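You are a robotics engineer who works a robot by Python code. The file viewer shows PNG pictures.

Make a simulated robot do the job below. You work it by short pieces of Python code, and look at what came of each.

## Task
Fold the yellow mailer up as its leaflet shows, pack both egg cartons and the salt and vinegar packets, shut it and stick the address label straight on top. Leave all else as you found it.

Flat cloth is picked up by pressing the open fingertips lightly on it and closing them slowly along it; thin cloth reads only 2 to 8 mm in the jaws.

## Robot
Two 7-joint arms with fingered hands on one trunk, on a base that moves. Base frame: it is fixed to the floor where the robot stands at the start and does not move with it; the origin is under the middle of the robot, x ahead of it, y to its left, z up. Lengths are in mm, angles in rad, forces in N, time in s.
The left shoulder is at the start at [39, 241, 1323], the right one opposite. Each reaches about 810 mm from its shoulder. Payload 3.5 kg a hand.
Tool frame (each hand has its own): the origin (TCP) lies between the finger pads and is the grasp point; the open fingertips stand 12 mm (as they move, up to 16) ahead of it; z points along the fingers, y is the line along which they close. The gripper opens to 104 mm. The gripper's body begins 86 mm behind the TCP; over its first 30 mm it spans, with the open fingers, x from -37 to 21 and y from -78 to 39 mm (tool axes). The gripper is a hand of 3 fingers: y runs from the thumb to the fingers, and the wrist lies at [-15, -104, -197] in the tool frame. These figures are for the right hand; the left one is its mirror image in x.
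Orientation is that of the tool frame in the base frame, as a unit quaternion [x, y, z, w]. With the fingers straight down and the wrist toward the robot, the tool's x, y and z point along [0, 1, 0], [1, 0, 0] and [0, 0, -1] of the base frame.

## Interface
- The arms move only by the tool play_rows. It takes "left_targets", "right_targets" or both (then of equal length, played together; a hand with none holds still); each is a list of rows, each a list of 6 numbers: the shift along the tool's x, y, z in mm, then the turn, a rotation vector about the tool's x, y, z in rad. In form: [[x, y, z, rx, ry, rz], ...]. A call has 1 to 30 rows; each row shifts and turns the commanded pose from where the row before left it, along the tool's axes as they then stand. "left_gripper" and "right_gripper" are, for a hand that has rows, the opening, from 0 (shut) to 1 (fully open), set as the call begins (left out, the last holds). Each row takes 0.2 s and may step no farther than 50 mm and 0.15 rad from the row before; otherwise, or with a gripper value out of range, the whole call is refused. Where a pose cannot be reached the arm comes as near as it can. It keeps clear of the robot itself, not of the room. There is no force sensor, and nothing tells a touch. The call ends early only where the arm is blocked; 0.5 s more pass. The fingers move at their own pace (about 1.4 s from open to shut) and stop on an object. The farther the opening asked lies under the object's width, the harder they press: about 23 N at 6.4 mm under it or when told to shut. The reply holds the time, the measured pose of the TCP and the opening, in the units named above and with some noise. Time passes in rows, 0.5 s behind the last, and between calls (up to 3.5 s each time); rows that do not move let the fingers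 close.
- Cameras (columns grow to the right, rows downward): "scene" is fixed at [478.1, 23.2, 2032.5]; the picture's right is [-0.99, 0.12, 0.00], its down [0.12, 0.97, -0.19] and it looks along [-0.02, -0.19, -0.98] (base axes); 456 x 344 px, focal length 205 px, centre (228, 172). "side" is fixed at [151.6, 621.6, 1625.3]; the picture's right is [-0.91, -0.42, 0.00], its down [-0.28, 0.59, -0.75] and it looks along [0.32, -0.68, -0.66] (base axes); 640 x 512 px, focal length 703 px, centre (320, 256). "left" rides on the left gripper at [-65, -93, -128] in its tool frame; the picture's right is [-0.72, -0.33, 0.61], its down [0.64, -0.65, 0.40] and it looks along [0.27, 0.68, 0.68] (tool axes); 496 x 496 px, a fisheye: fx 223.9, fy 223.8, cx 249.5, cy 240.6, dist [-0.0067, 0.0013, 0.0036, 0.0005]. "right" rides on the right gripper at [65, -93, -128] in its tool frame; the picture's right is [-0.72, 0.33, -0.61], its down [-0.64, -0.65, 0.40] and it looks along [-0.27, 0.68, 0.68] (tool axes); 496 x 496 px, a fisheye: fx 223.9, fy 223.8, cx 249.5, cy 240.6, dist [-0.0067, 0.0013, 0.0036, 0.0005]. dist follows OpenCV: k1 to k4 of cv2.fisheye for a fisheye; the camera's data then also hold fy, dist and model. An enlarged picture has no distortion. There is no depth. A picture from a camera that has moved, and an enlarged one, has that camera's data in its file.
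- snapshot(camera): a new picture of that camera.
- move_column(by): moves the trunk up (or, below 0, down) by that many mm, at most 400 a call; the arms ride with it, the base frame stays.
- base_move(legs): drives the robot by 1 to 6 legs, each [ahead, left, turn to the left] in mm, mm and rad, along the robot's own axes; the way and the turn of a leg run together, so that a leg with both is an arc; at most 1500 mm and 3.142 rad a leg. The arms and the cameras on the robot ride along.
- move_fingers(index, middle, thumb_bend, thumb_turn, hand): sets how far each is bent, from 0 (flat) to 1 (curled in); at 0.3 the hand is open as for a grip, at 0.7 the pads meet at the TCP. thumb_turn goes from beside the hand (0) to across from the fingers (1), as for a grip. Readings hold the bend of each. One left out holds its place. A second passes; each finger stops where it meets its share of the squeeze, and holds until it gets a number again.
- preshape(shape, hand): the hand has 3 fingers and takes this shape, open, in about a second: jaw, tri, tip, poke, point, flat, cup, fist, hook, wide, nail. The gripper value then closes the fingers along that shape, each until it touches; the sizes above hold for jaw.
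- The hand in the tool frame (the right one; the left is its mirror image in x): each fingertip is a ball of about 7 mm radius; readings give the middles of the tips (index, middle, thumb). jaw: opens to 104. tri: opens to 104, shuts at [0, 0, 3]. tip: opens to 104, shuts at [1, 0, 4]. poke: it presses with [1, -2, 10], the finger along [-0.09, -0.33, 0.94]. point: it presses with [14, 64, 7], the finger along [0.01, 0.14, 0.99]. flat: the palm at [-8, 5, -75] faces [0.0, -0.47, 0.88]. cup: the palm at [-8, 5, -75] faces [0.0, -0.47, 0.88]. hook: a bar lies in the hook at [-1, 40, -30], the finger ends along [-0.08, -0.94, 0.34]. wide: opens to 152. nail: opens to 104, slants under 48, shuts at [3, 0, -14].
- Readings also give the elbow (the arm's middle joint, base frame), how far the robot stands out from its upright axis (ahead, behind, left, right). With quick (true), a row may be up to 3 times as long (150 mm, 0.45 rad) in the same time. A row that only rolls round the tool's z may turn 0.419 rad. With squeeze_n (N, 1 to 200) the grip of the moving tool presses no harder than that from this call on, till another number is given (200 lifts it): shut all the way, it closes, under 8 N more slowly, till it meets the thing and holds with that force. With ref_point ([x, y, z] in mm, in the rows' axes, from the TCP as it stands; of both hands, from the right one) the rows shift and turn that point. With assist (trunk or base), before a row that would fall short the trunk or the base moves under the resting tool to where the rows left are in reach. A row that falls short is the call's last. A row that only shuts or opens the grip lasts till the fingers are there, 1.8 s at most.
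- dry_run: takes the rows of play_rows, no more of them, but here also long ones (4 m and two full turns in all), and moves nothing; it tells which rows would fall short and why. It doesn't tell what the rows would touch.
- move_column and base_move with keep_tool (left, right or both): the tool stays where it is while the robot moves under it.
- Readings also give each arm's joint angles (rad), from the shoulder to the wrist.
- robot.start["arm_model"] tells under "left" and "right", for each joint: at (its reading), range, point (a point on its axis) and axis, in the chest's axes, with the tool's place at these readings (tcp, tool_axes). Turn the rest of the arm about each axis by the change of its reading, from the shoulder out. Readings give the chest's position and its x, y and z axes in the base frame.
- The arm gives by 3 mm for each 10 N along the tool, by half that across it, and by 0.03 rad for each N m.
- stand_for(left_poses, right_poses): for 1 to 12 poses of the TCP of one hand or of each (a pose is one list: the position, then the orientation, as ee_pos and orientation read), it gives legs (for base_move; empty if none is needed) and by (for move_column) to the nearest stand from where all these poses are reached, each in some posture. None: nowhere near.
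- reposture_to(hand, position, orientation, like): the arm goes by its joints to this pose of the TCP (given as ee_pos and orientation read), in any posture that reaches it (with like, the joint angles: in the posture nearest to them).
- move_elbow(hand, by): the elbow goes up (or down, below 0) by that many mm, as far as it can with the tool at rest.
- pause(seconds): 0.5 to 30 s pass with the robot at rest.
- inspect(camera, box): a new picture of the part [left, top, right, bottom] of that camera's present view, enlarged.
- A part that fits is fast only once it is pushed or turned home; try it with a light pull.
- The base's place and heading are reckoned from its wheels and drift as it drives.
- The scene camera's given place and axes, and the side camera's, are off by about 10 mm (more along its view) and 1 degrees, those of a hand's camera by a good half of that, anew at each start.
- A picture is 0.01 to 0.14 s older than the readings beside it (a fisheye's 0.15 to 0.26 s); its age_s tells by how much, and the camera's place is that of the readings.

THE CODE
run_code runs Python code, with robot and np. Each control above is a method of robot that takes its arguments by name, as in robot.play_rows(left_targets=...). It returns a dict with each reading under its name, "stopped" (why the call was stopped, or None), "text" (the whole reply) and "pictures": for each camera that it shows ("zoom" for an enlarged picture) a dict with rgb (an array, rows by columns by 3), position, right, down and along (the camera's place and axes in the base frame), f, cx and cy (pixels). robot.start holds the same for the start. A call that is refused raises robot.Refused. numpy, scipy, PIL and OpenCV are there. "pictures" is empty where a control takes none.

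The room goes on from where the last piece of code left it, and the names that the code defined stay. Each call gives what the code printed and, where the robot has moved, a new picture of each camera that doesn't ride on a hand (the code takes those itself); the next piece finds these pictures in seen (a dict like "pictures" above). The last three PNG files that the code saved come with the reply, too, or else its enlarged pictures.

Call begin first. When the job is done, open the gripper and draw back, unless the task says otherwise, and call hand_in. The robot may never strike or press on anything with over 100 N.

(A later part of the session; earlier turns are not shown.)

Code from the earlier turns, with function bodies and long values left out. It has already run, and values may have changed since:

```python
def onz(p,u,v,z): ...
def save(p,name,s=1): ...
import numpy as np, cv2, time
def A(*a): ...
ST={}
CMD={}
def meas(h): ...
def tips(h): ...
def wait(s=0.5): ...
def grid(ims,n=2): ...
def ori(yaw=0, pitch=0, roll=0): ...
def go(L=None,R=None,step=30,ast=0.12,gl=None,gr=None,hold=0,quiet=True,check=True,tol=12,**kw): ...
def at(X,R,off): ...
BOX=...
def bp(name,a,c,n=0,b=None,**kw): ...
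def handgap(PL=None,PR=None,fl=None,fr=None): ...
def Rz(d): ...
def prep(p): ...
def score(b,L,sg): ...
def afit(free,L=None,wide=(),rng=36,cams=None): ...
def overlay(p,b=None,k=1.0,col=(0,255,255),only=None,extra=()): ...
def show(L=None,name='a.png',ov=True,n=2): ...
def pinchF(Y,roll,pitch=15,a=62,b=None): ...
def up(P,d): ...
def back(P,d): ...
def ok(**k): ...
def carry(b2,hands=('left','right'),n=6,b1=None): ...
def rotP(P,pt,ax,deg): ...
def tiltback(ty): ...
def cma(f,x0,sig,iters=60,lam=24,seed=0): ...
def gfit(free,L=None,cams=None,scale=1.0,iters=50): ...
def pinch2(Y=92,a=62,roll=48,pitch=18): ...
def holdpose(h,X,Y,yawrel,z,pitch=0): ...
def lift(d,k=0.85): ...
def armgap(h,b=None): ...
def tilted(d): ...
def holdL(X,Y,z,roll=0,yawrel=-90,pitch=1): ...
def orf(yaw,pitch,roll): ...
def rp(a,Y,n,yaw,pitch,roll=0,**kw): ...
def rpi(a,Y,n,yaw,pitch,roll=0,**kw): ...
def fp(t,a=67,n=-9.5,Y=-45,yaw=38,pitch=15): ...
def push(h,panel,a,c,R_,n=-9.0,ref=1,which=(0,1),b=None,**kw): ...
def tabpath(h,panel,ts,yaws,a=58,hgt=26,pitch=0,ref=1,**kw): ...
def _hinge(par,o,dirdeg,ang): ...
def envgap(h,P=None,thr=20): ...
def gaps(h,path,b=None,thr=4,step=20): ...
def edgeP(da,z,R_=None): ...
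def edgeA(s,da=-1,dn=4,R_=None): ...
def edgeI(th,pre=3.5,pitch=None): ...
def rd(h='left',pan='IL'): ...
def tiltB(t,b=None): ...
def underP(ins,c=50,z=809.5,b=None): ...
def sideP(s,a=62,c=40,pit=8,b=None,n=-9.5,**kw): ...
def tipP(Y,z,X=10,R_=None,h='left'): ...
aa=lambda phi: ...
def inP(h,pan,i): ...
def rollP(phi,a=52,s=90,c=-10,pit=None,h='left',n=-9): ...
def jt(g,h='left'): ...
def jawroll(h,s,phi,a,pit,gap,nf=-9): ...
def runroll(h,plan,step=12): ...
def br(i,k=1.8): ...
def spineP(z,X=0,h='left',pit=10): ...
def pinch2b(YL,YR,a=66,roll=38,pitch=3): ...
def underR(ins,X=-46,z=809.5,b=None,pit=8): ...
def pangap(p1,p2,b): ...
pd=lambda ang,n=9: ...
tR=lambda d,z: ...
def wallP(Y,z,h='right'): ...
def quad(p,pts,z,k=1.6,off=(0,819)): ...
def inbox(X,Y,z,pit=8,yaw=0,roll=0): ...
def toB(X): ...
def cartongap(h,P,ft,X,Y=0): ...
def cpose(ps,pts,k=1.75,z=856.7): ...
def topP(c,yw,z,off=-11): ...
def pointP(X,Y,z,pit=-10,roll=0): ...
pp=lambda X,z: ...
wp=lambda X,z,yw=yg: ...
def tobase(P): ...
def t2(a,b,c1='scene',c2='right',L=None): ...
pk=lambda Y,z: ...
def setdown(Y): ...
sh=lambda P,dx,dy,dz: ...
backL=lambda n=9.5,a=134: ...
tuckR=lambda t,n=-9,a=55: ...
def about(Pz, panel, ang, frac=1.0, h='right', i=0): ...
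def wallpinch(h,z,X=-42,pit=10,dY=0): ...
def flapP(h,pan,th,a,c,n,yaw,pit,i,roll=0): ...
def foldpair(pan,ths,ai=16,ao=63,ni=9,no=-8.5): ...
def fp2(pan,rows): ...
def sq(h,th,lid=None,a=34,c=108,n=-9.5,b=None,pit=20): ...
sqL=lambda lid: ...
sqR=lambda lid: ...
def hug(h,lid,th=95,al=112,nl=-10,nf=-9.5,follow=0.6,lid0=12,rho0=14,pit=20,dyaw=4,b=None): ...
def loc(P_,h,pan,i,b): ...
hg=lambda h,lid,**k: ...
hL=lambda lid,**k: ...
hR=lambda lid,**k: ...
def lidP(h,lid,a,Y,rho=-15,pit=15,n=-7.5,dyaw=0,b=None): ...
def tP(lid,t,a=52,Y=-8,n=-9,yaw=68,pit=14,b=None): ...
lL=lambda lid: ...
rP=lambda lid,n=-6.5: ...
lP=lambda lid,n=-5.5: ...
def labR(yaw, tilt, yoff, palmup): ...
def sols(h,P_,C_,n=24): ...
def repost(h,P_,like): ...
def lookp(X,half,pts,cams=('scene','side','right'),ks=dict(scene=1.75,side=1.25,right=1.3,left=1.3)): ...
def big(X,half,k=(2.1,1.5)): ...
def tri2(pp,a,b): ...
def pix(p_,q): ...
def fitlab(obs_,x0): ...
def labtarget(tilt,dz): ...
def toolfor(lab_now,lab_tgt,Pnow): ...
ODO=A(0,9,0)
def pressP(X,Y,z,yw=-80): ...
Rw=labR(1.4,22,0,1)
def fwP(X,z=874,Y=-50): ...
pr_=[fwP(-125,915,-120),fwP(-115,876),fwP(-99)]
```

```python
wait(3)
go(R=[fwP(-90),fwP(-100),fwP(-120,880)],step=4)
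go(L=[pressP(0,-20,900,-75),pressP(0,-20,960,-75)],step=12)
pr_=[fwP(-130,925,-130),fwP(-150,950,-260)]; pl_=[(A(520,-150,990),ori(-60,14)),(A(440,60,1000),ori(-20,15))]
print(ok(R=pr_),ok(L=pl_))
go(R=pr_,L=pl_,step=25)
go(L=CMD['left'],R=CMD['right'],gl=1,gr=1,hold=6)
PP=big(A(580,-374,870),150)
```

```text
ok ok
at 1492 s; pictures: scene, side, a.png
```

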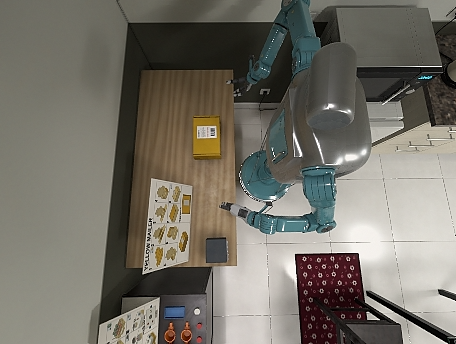

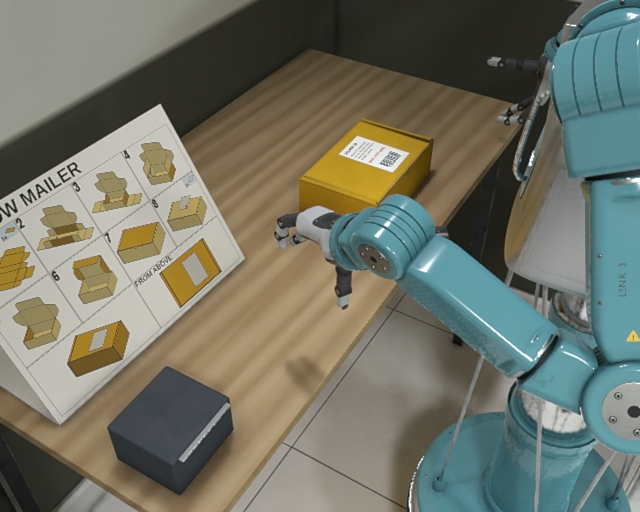

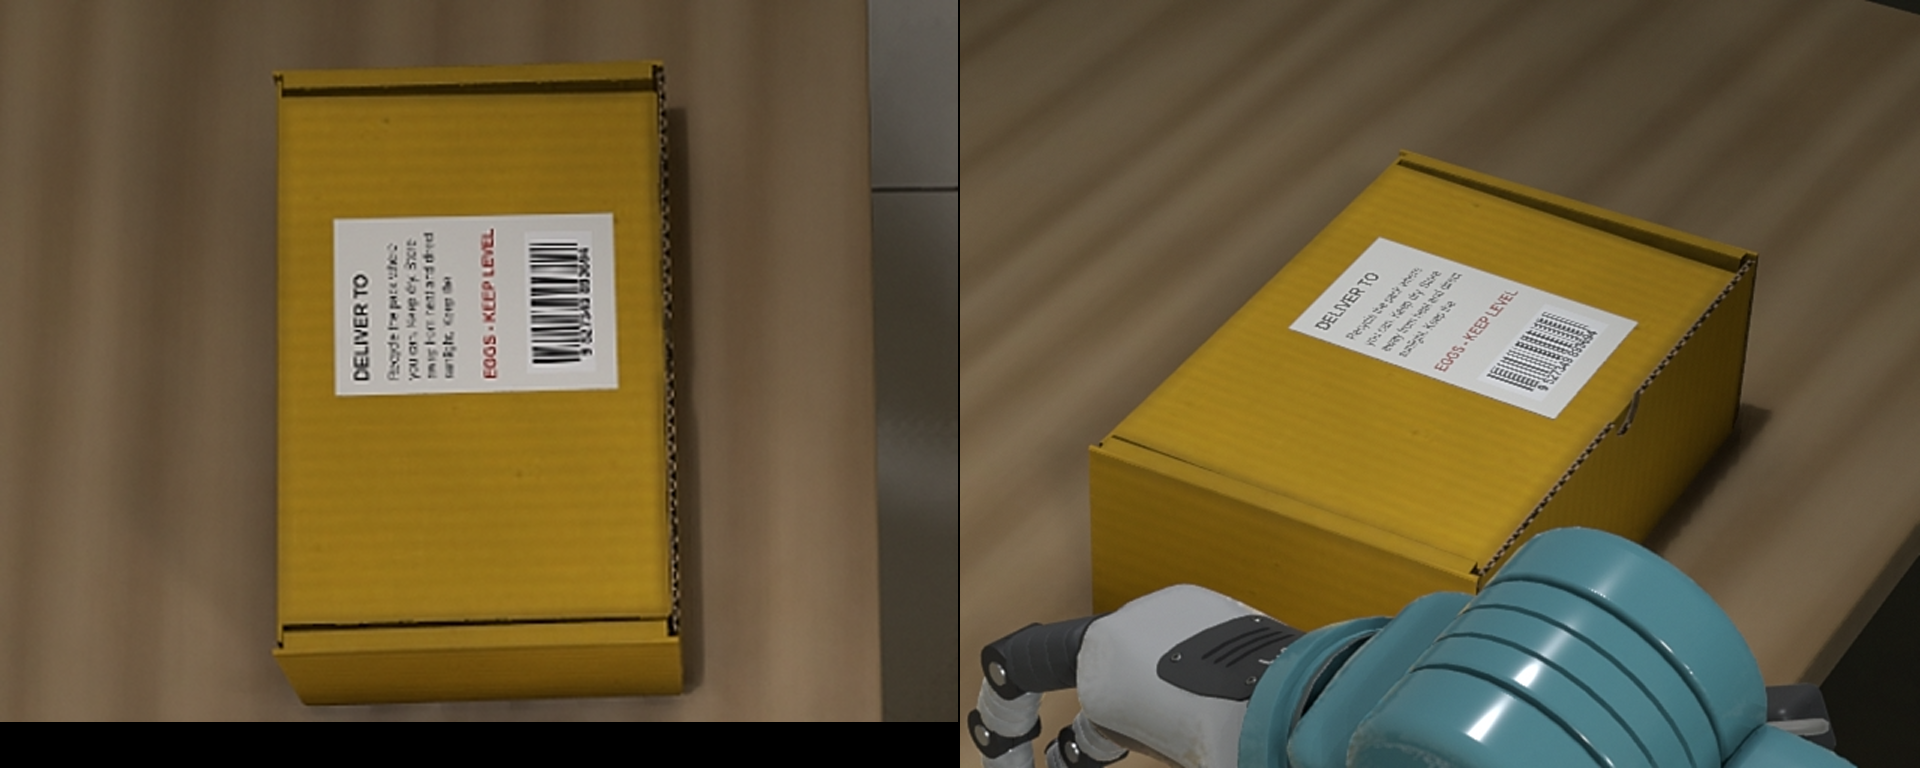

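```python
pa,pb=PP
cr=np.array([onz(pa,*pix(pa,q),887.5) for q in ((273,72),(662,60),(682,637),(273,651))])
ctr=cr.mean(0); ywb=np.mean([np.degrees(np.arctan2(*(cr[a_]-cr[b_])[[1,0]])) for a_,b_ in ((0,1),(3,2))]+[np.degrees(np.arctan2(*(cr[a_]-cr[b_])[[1,0]]))-90 for a_,b_ in ((3,0),(2,1))])
lab_=fitlab([(pa,0,(334,219)),(pa,1,(612,212)),(pa,2,(619,388)),(pa,3,(336,396)),(pb,0,(1379,237)),(pb,1,(1638,323)),(pb,3,(1289,327)),(pb,2,(1555,418))],(582,-394,885,1.4,0,0))
print('box',ctr.round(1),round(ywb,2),'label in box',(Rz(-ywb)@(lab_[0]-ctr)).round(1))
go(L=(A(400,110,1020),ori(-10,15)),step=25)
wait(20)
PP=big(A(580,-374,870),150)
```

```text
label [ 581.93 -395.19  884.78    2.     -1.87    0.31] res 0.64
box [ 582.9 -374.2  887.5] 1.59 label in box [ -1.6 -20.9  -2.7]
DRY: ['left hand would fall short: row 3 (row 3: joint 4 at its end (1 is at the shoulder); short by 8.0 mm and 0.017 rad; the last pose is in reach with the trunk moved by 50.0 mm; with assist the robot looks for a place from which the rows are in reach)', 'left fingertips at the last pose, as now bent (base frame): [[458.0, 43.0, 1030.0], [466.0, 58.0, 1031.0], [355.0, 80.0, 1002.0]]']
Traceback (most recent call last):
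  File "code260", line 6, in <module>
    go(L=(A(400,110,1020),ori(-10,15)),step=25)
    ~~^^^^^^^^^^^^^^^^^^^^^^^^^^^^^^^^^^^^^^^^^
  File "code18", line 26, in go
    if 'every row is in reach' not in t: print('DRY:',t.split('\n')[0:2]); raise Stop('dry')
                                                                           ^^^^^^^^^^^^^^^^^
Stop: dry
at 1492 s; pictures: scene, side
```

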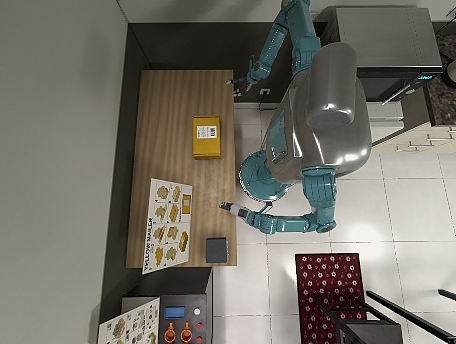

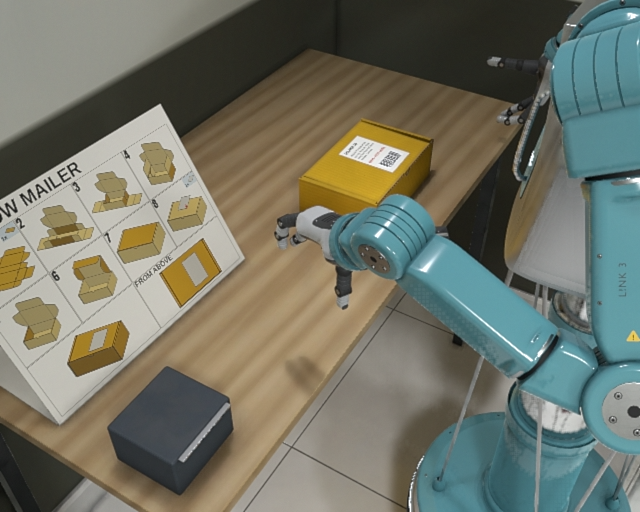

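```python
Pq=(A(445,150,1000),ori(-15,15)); print(ok(L=Pq))
if ok(L=Pq)=='ok': go(L=Pq,step=25)
wait(20)
PP=big(A(580,-374,870),150)
print(ST['left_width'],ST['right_width'])
```

```text
ok
98.1 104.2
at 1513 s; pictures: scene, side, a.png
```

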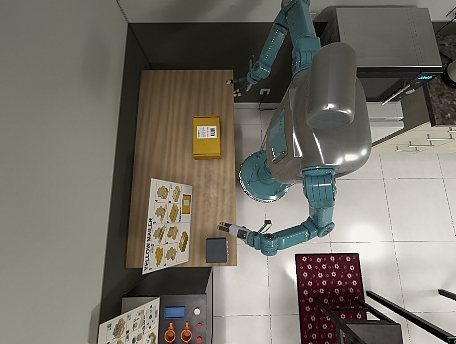

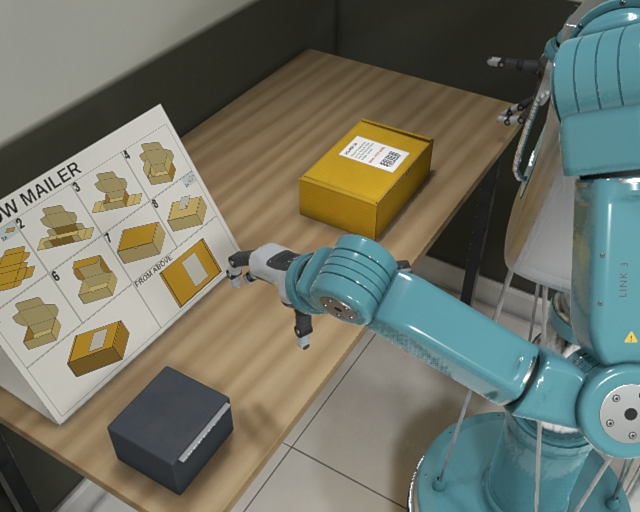

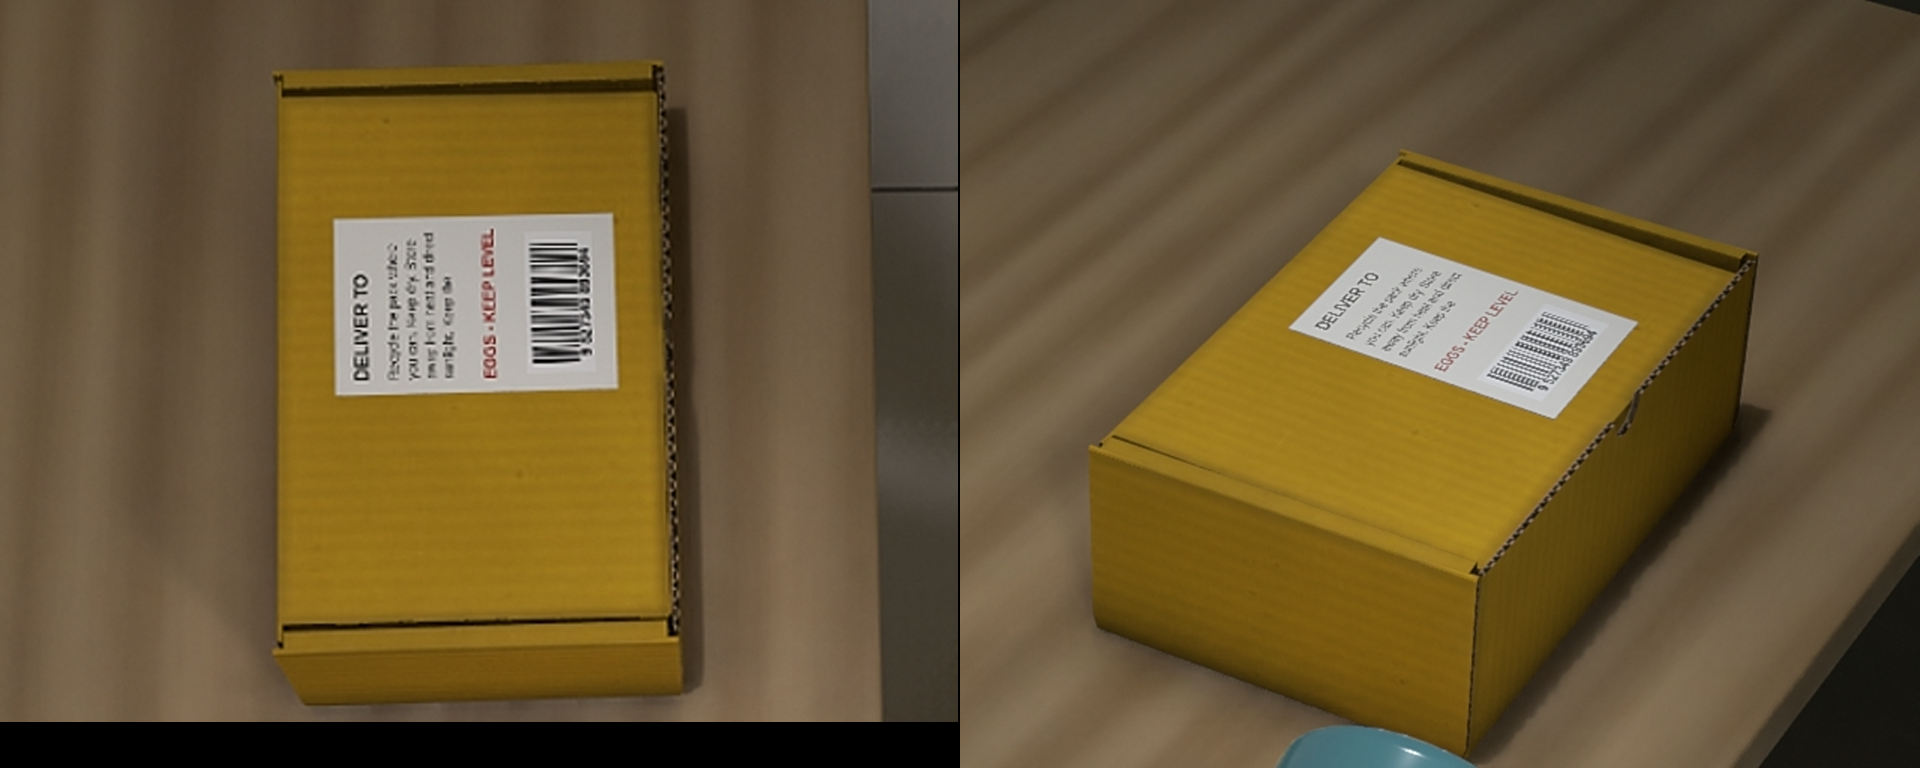

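```python
i0=robot.start['pictures']['scene']['rgb']; i1=seen['scene']['rgb']
save(grid([cv2.resize(i_,None,fx=2,fy=2,interpolation=cv2.INTER_CUBIC) for i_ in (i0,i1)],2),'a.png')
```

```text
at 1513 s; pictures: a.png
```

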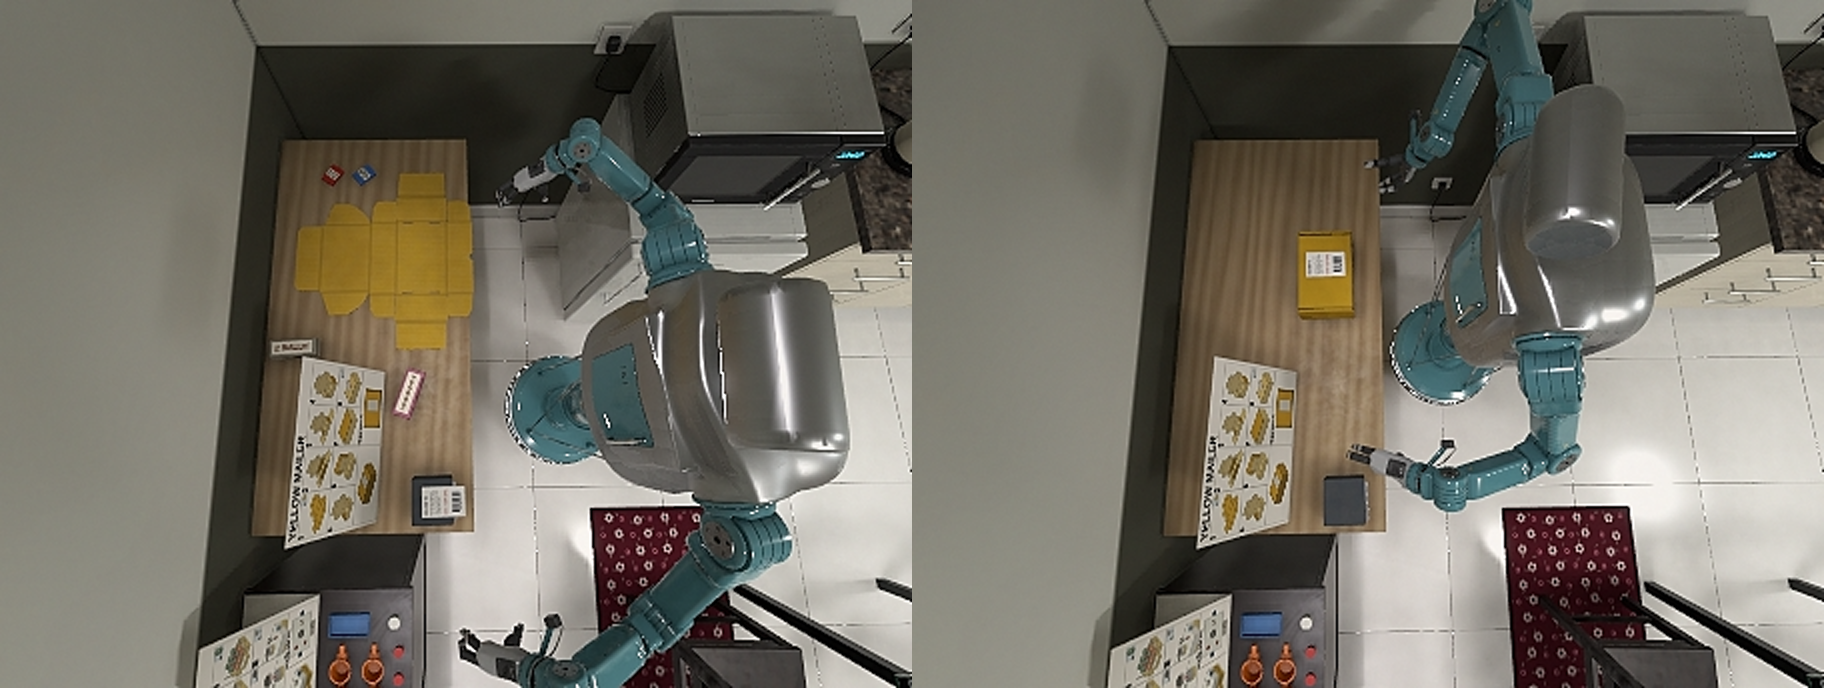

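Request:
hand_in()

```text
Handed in.
```

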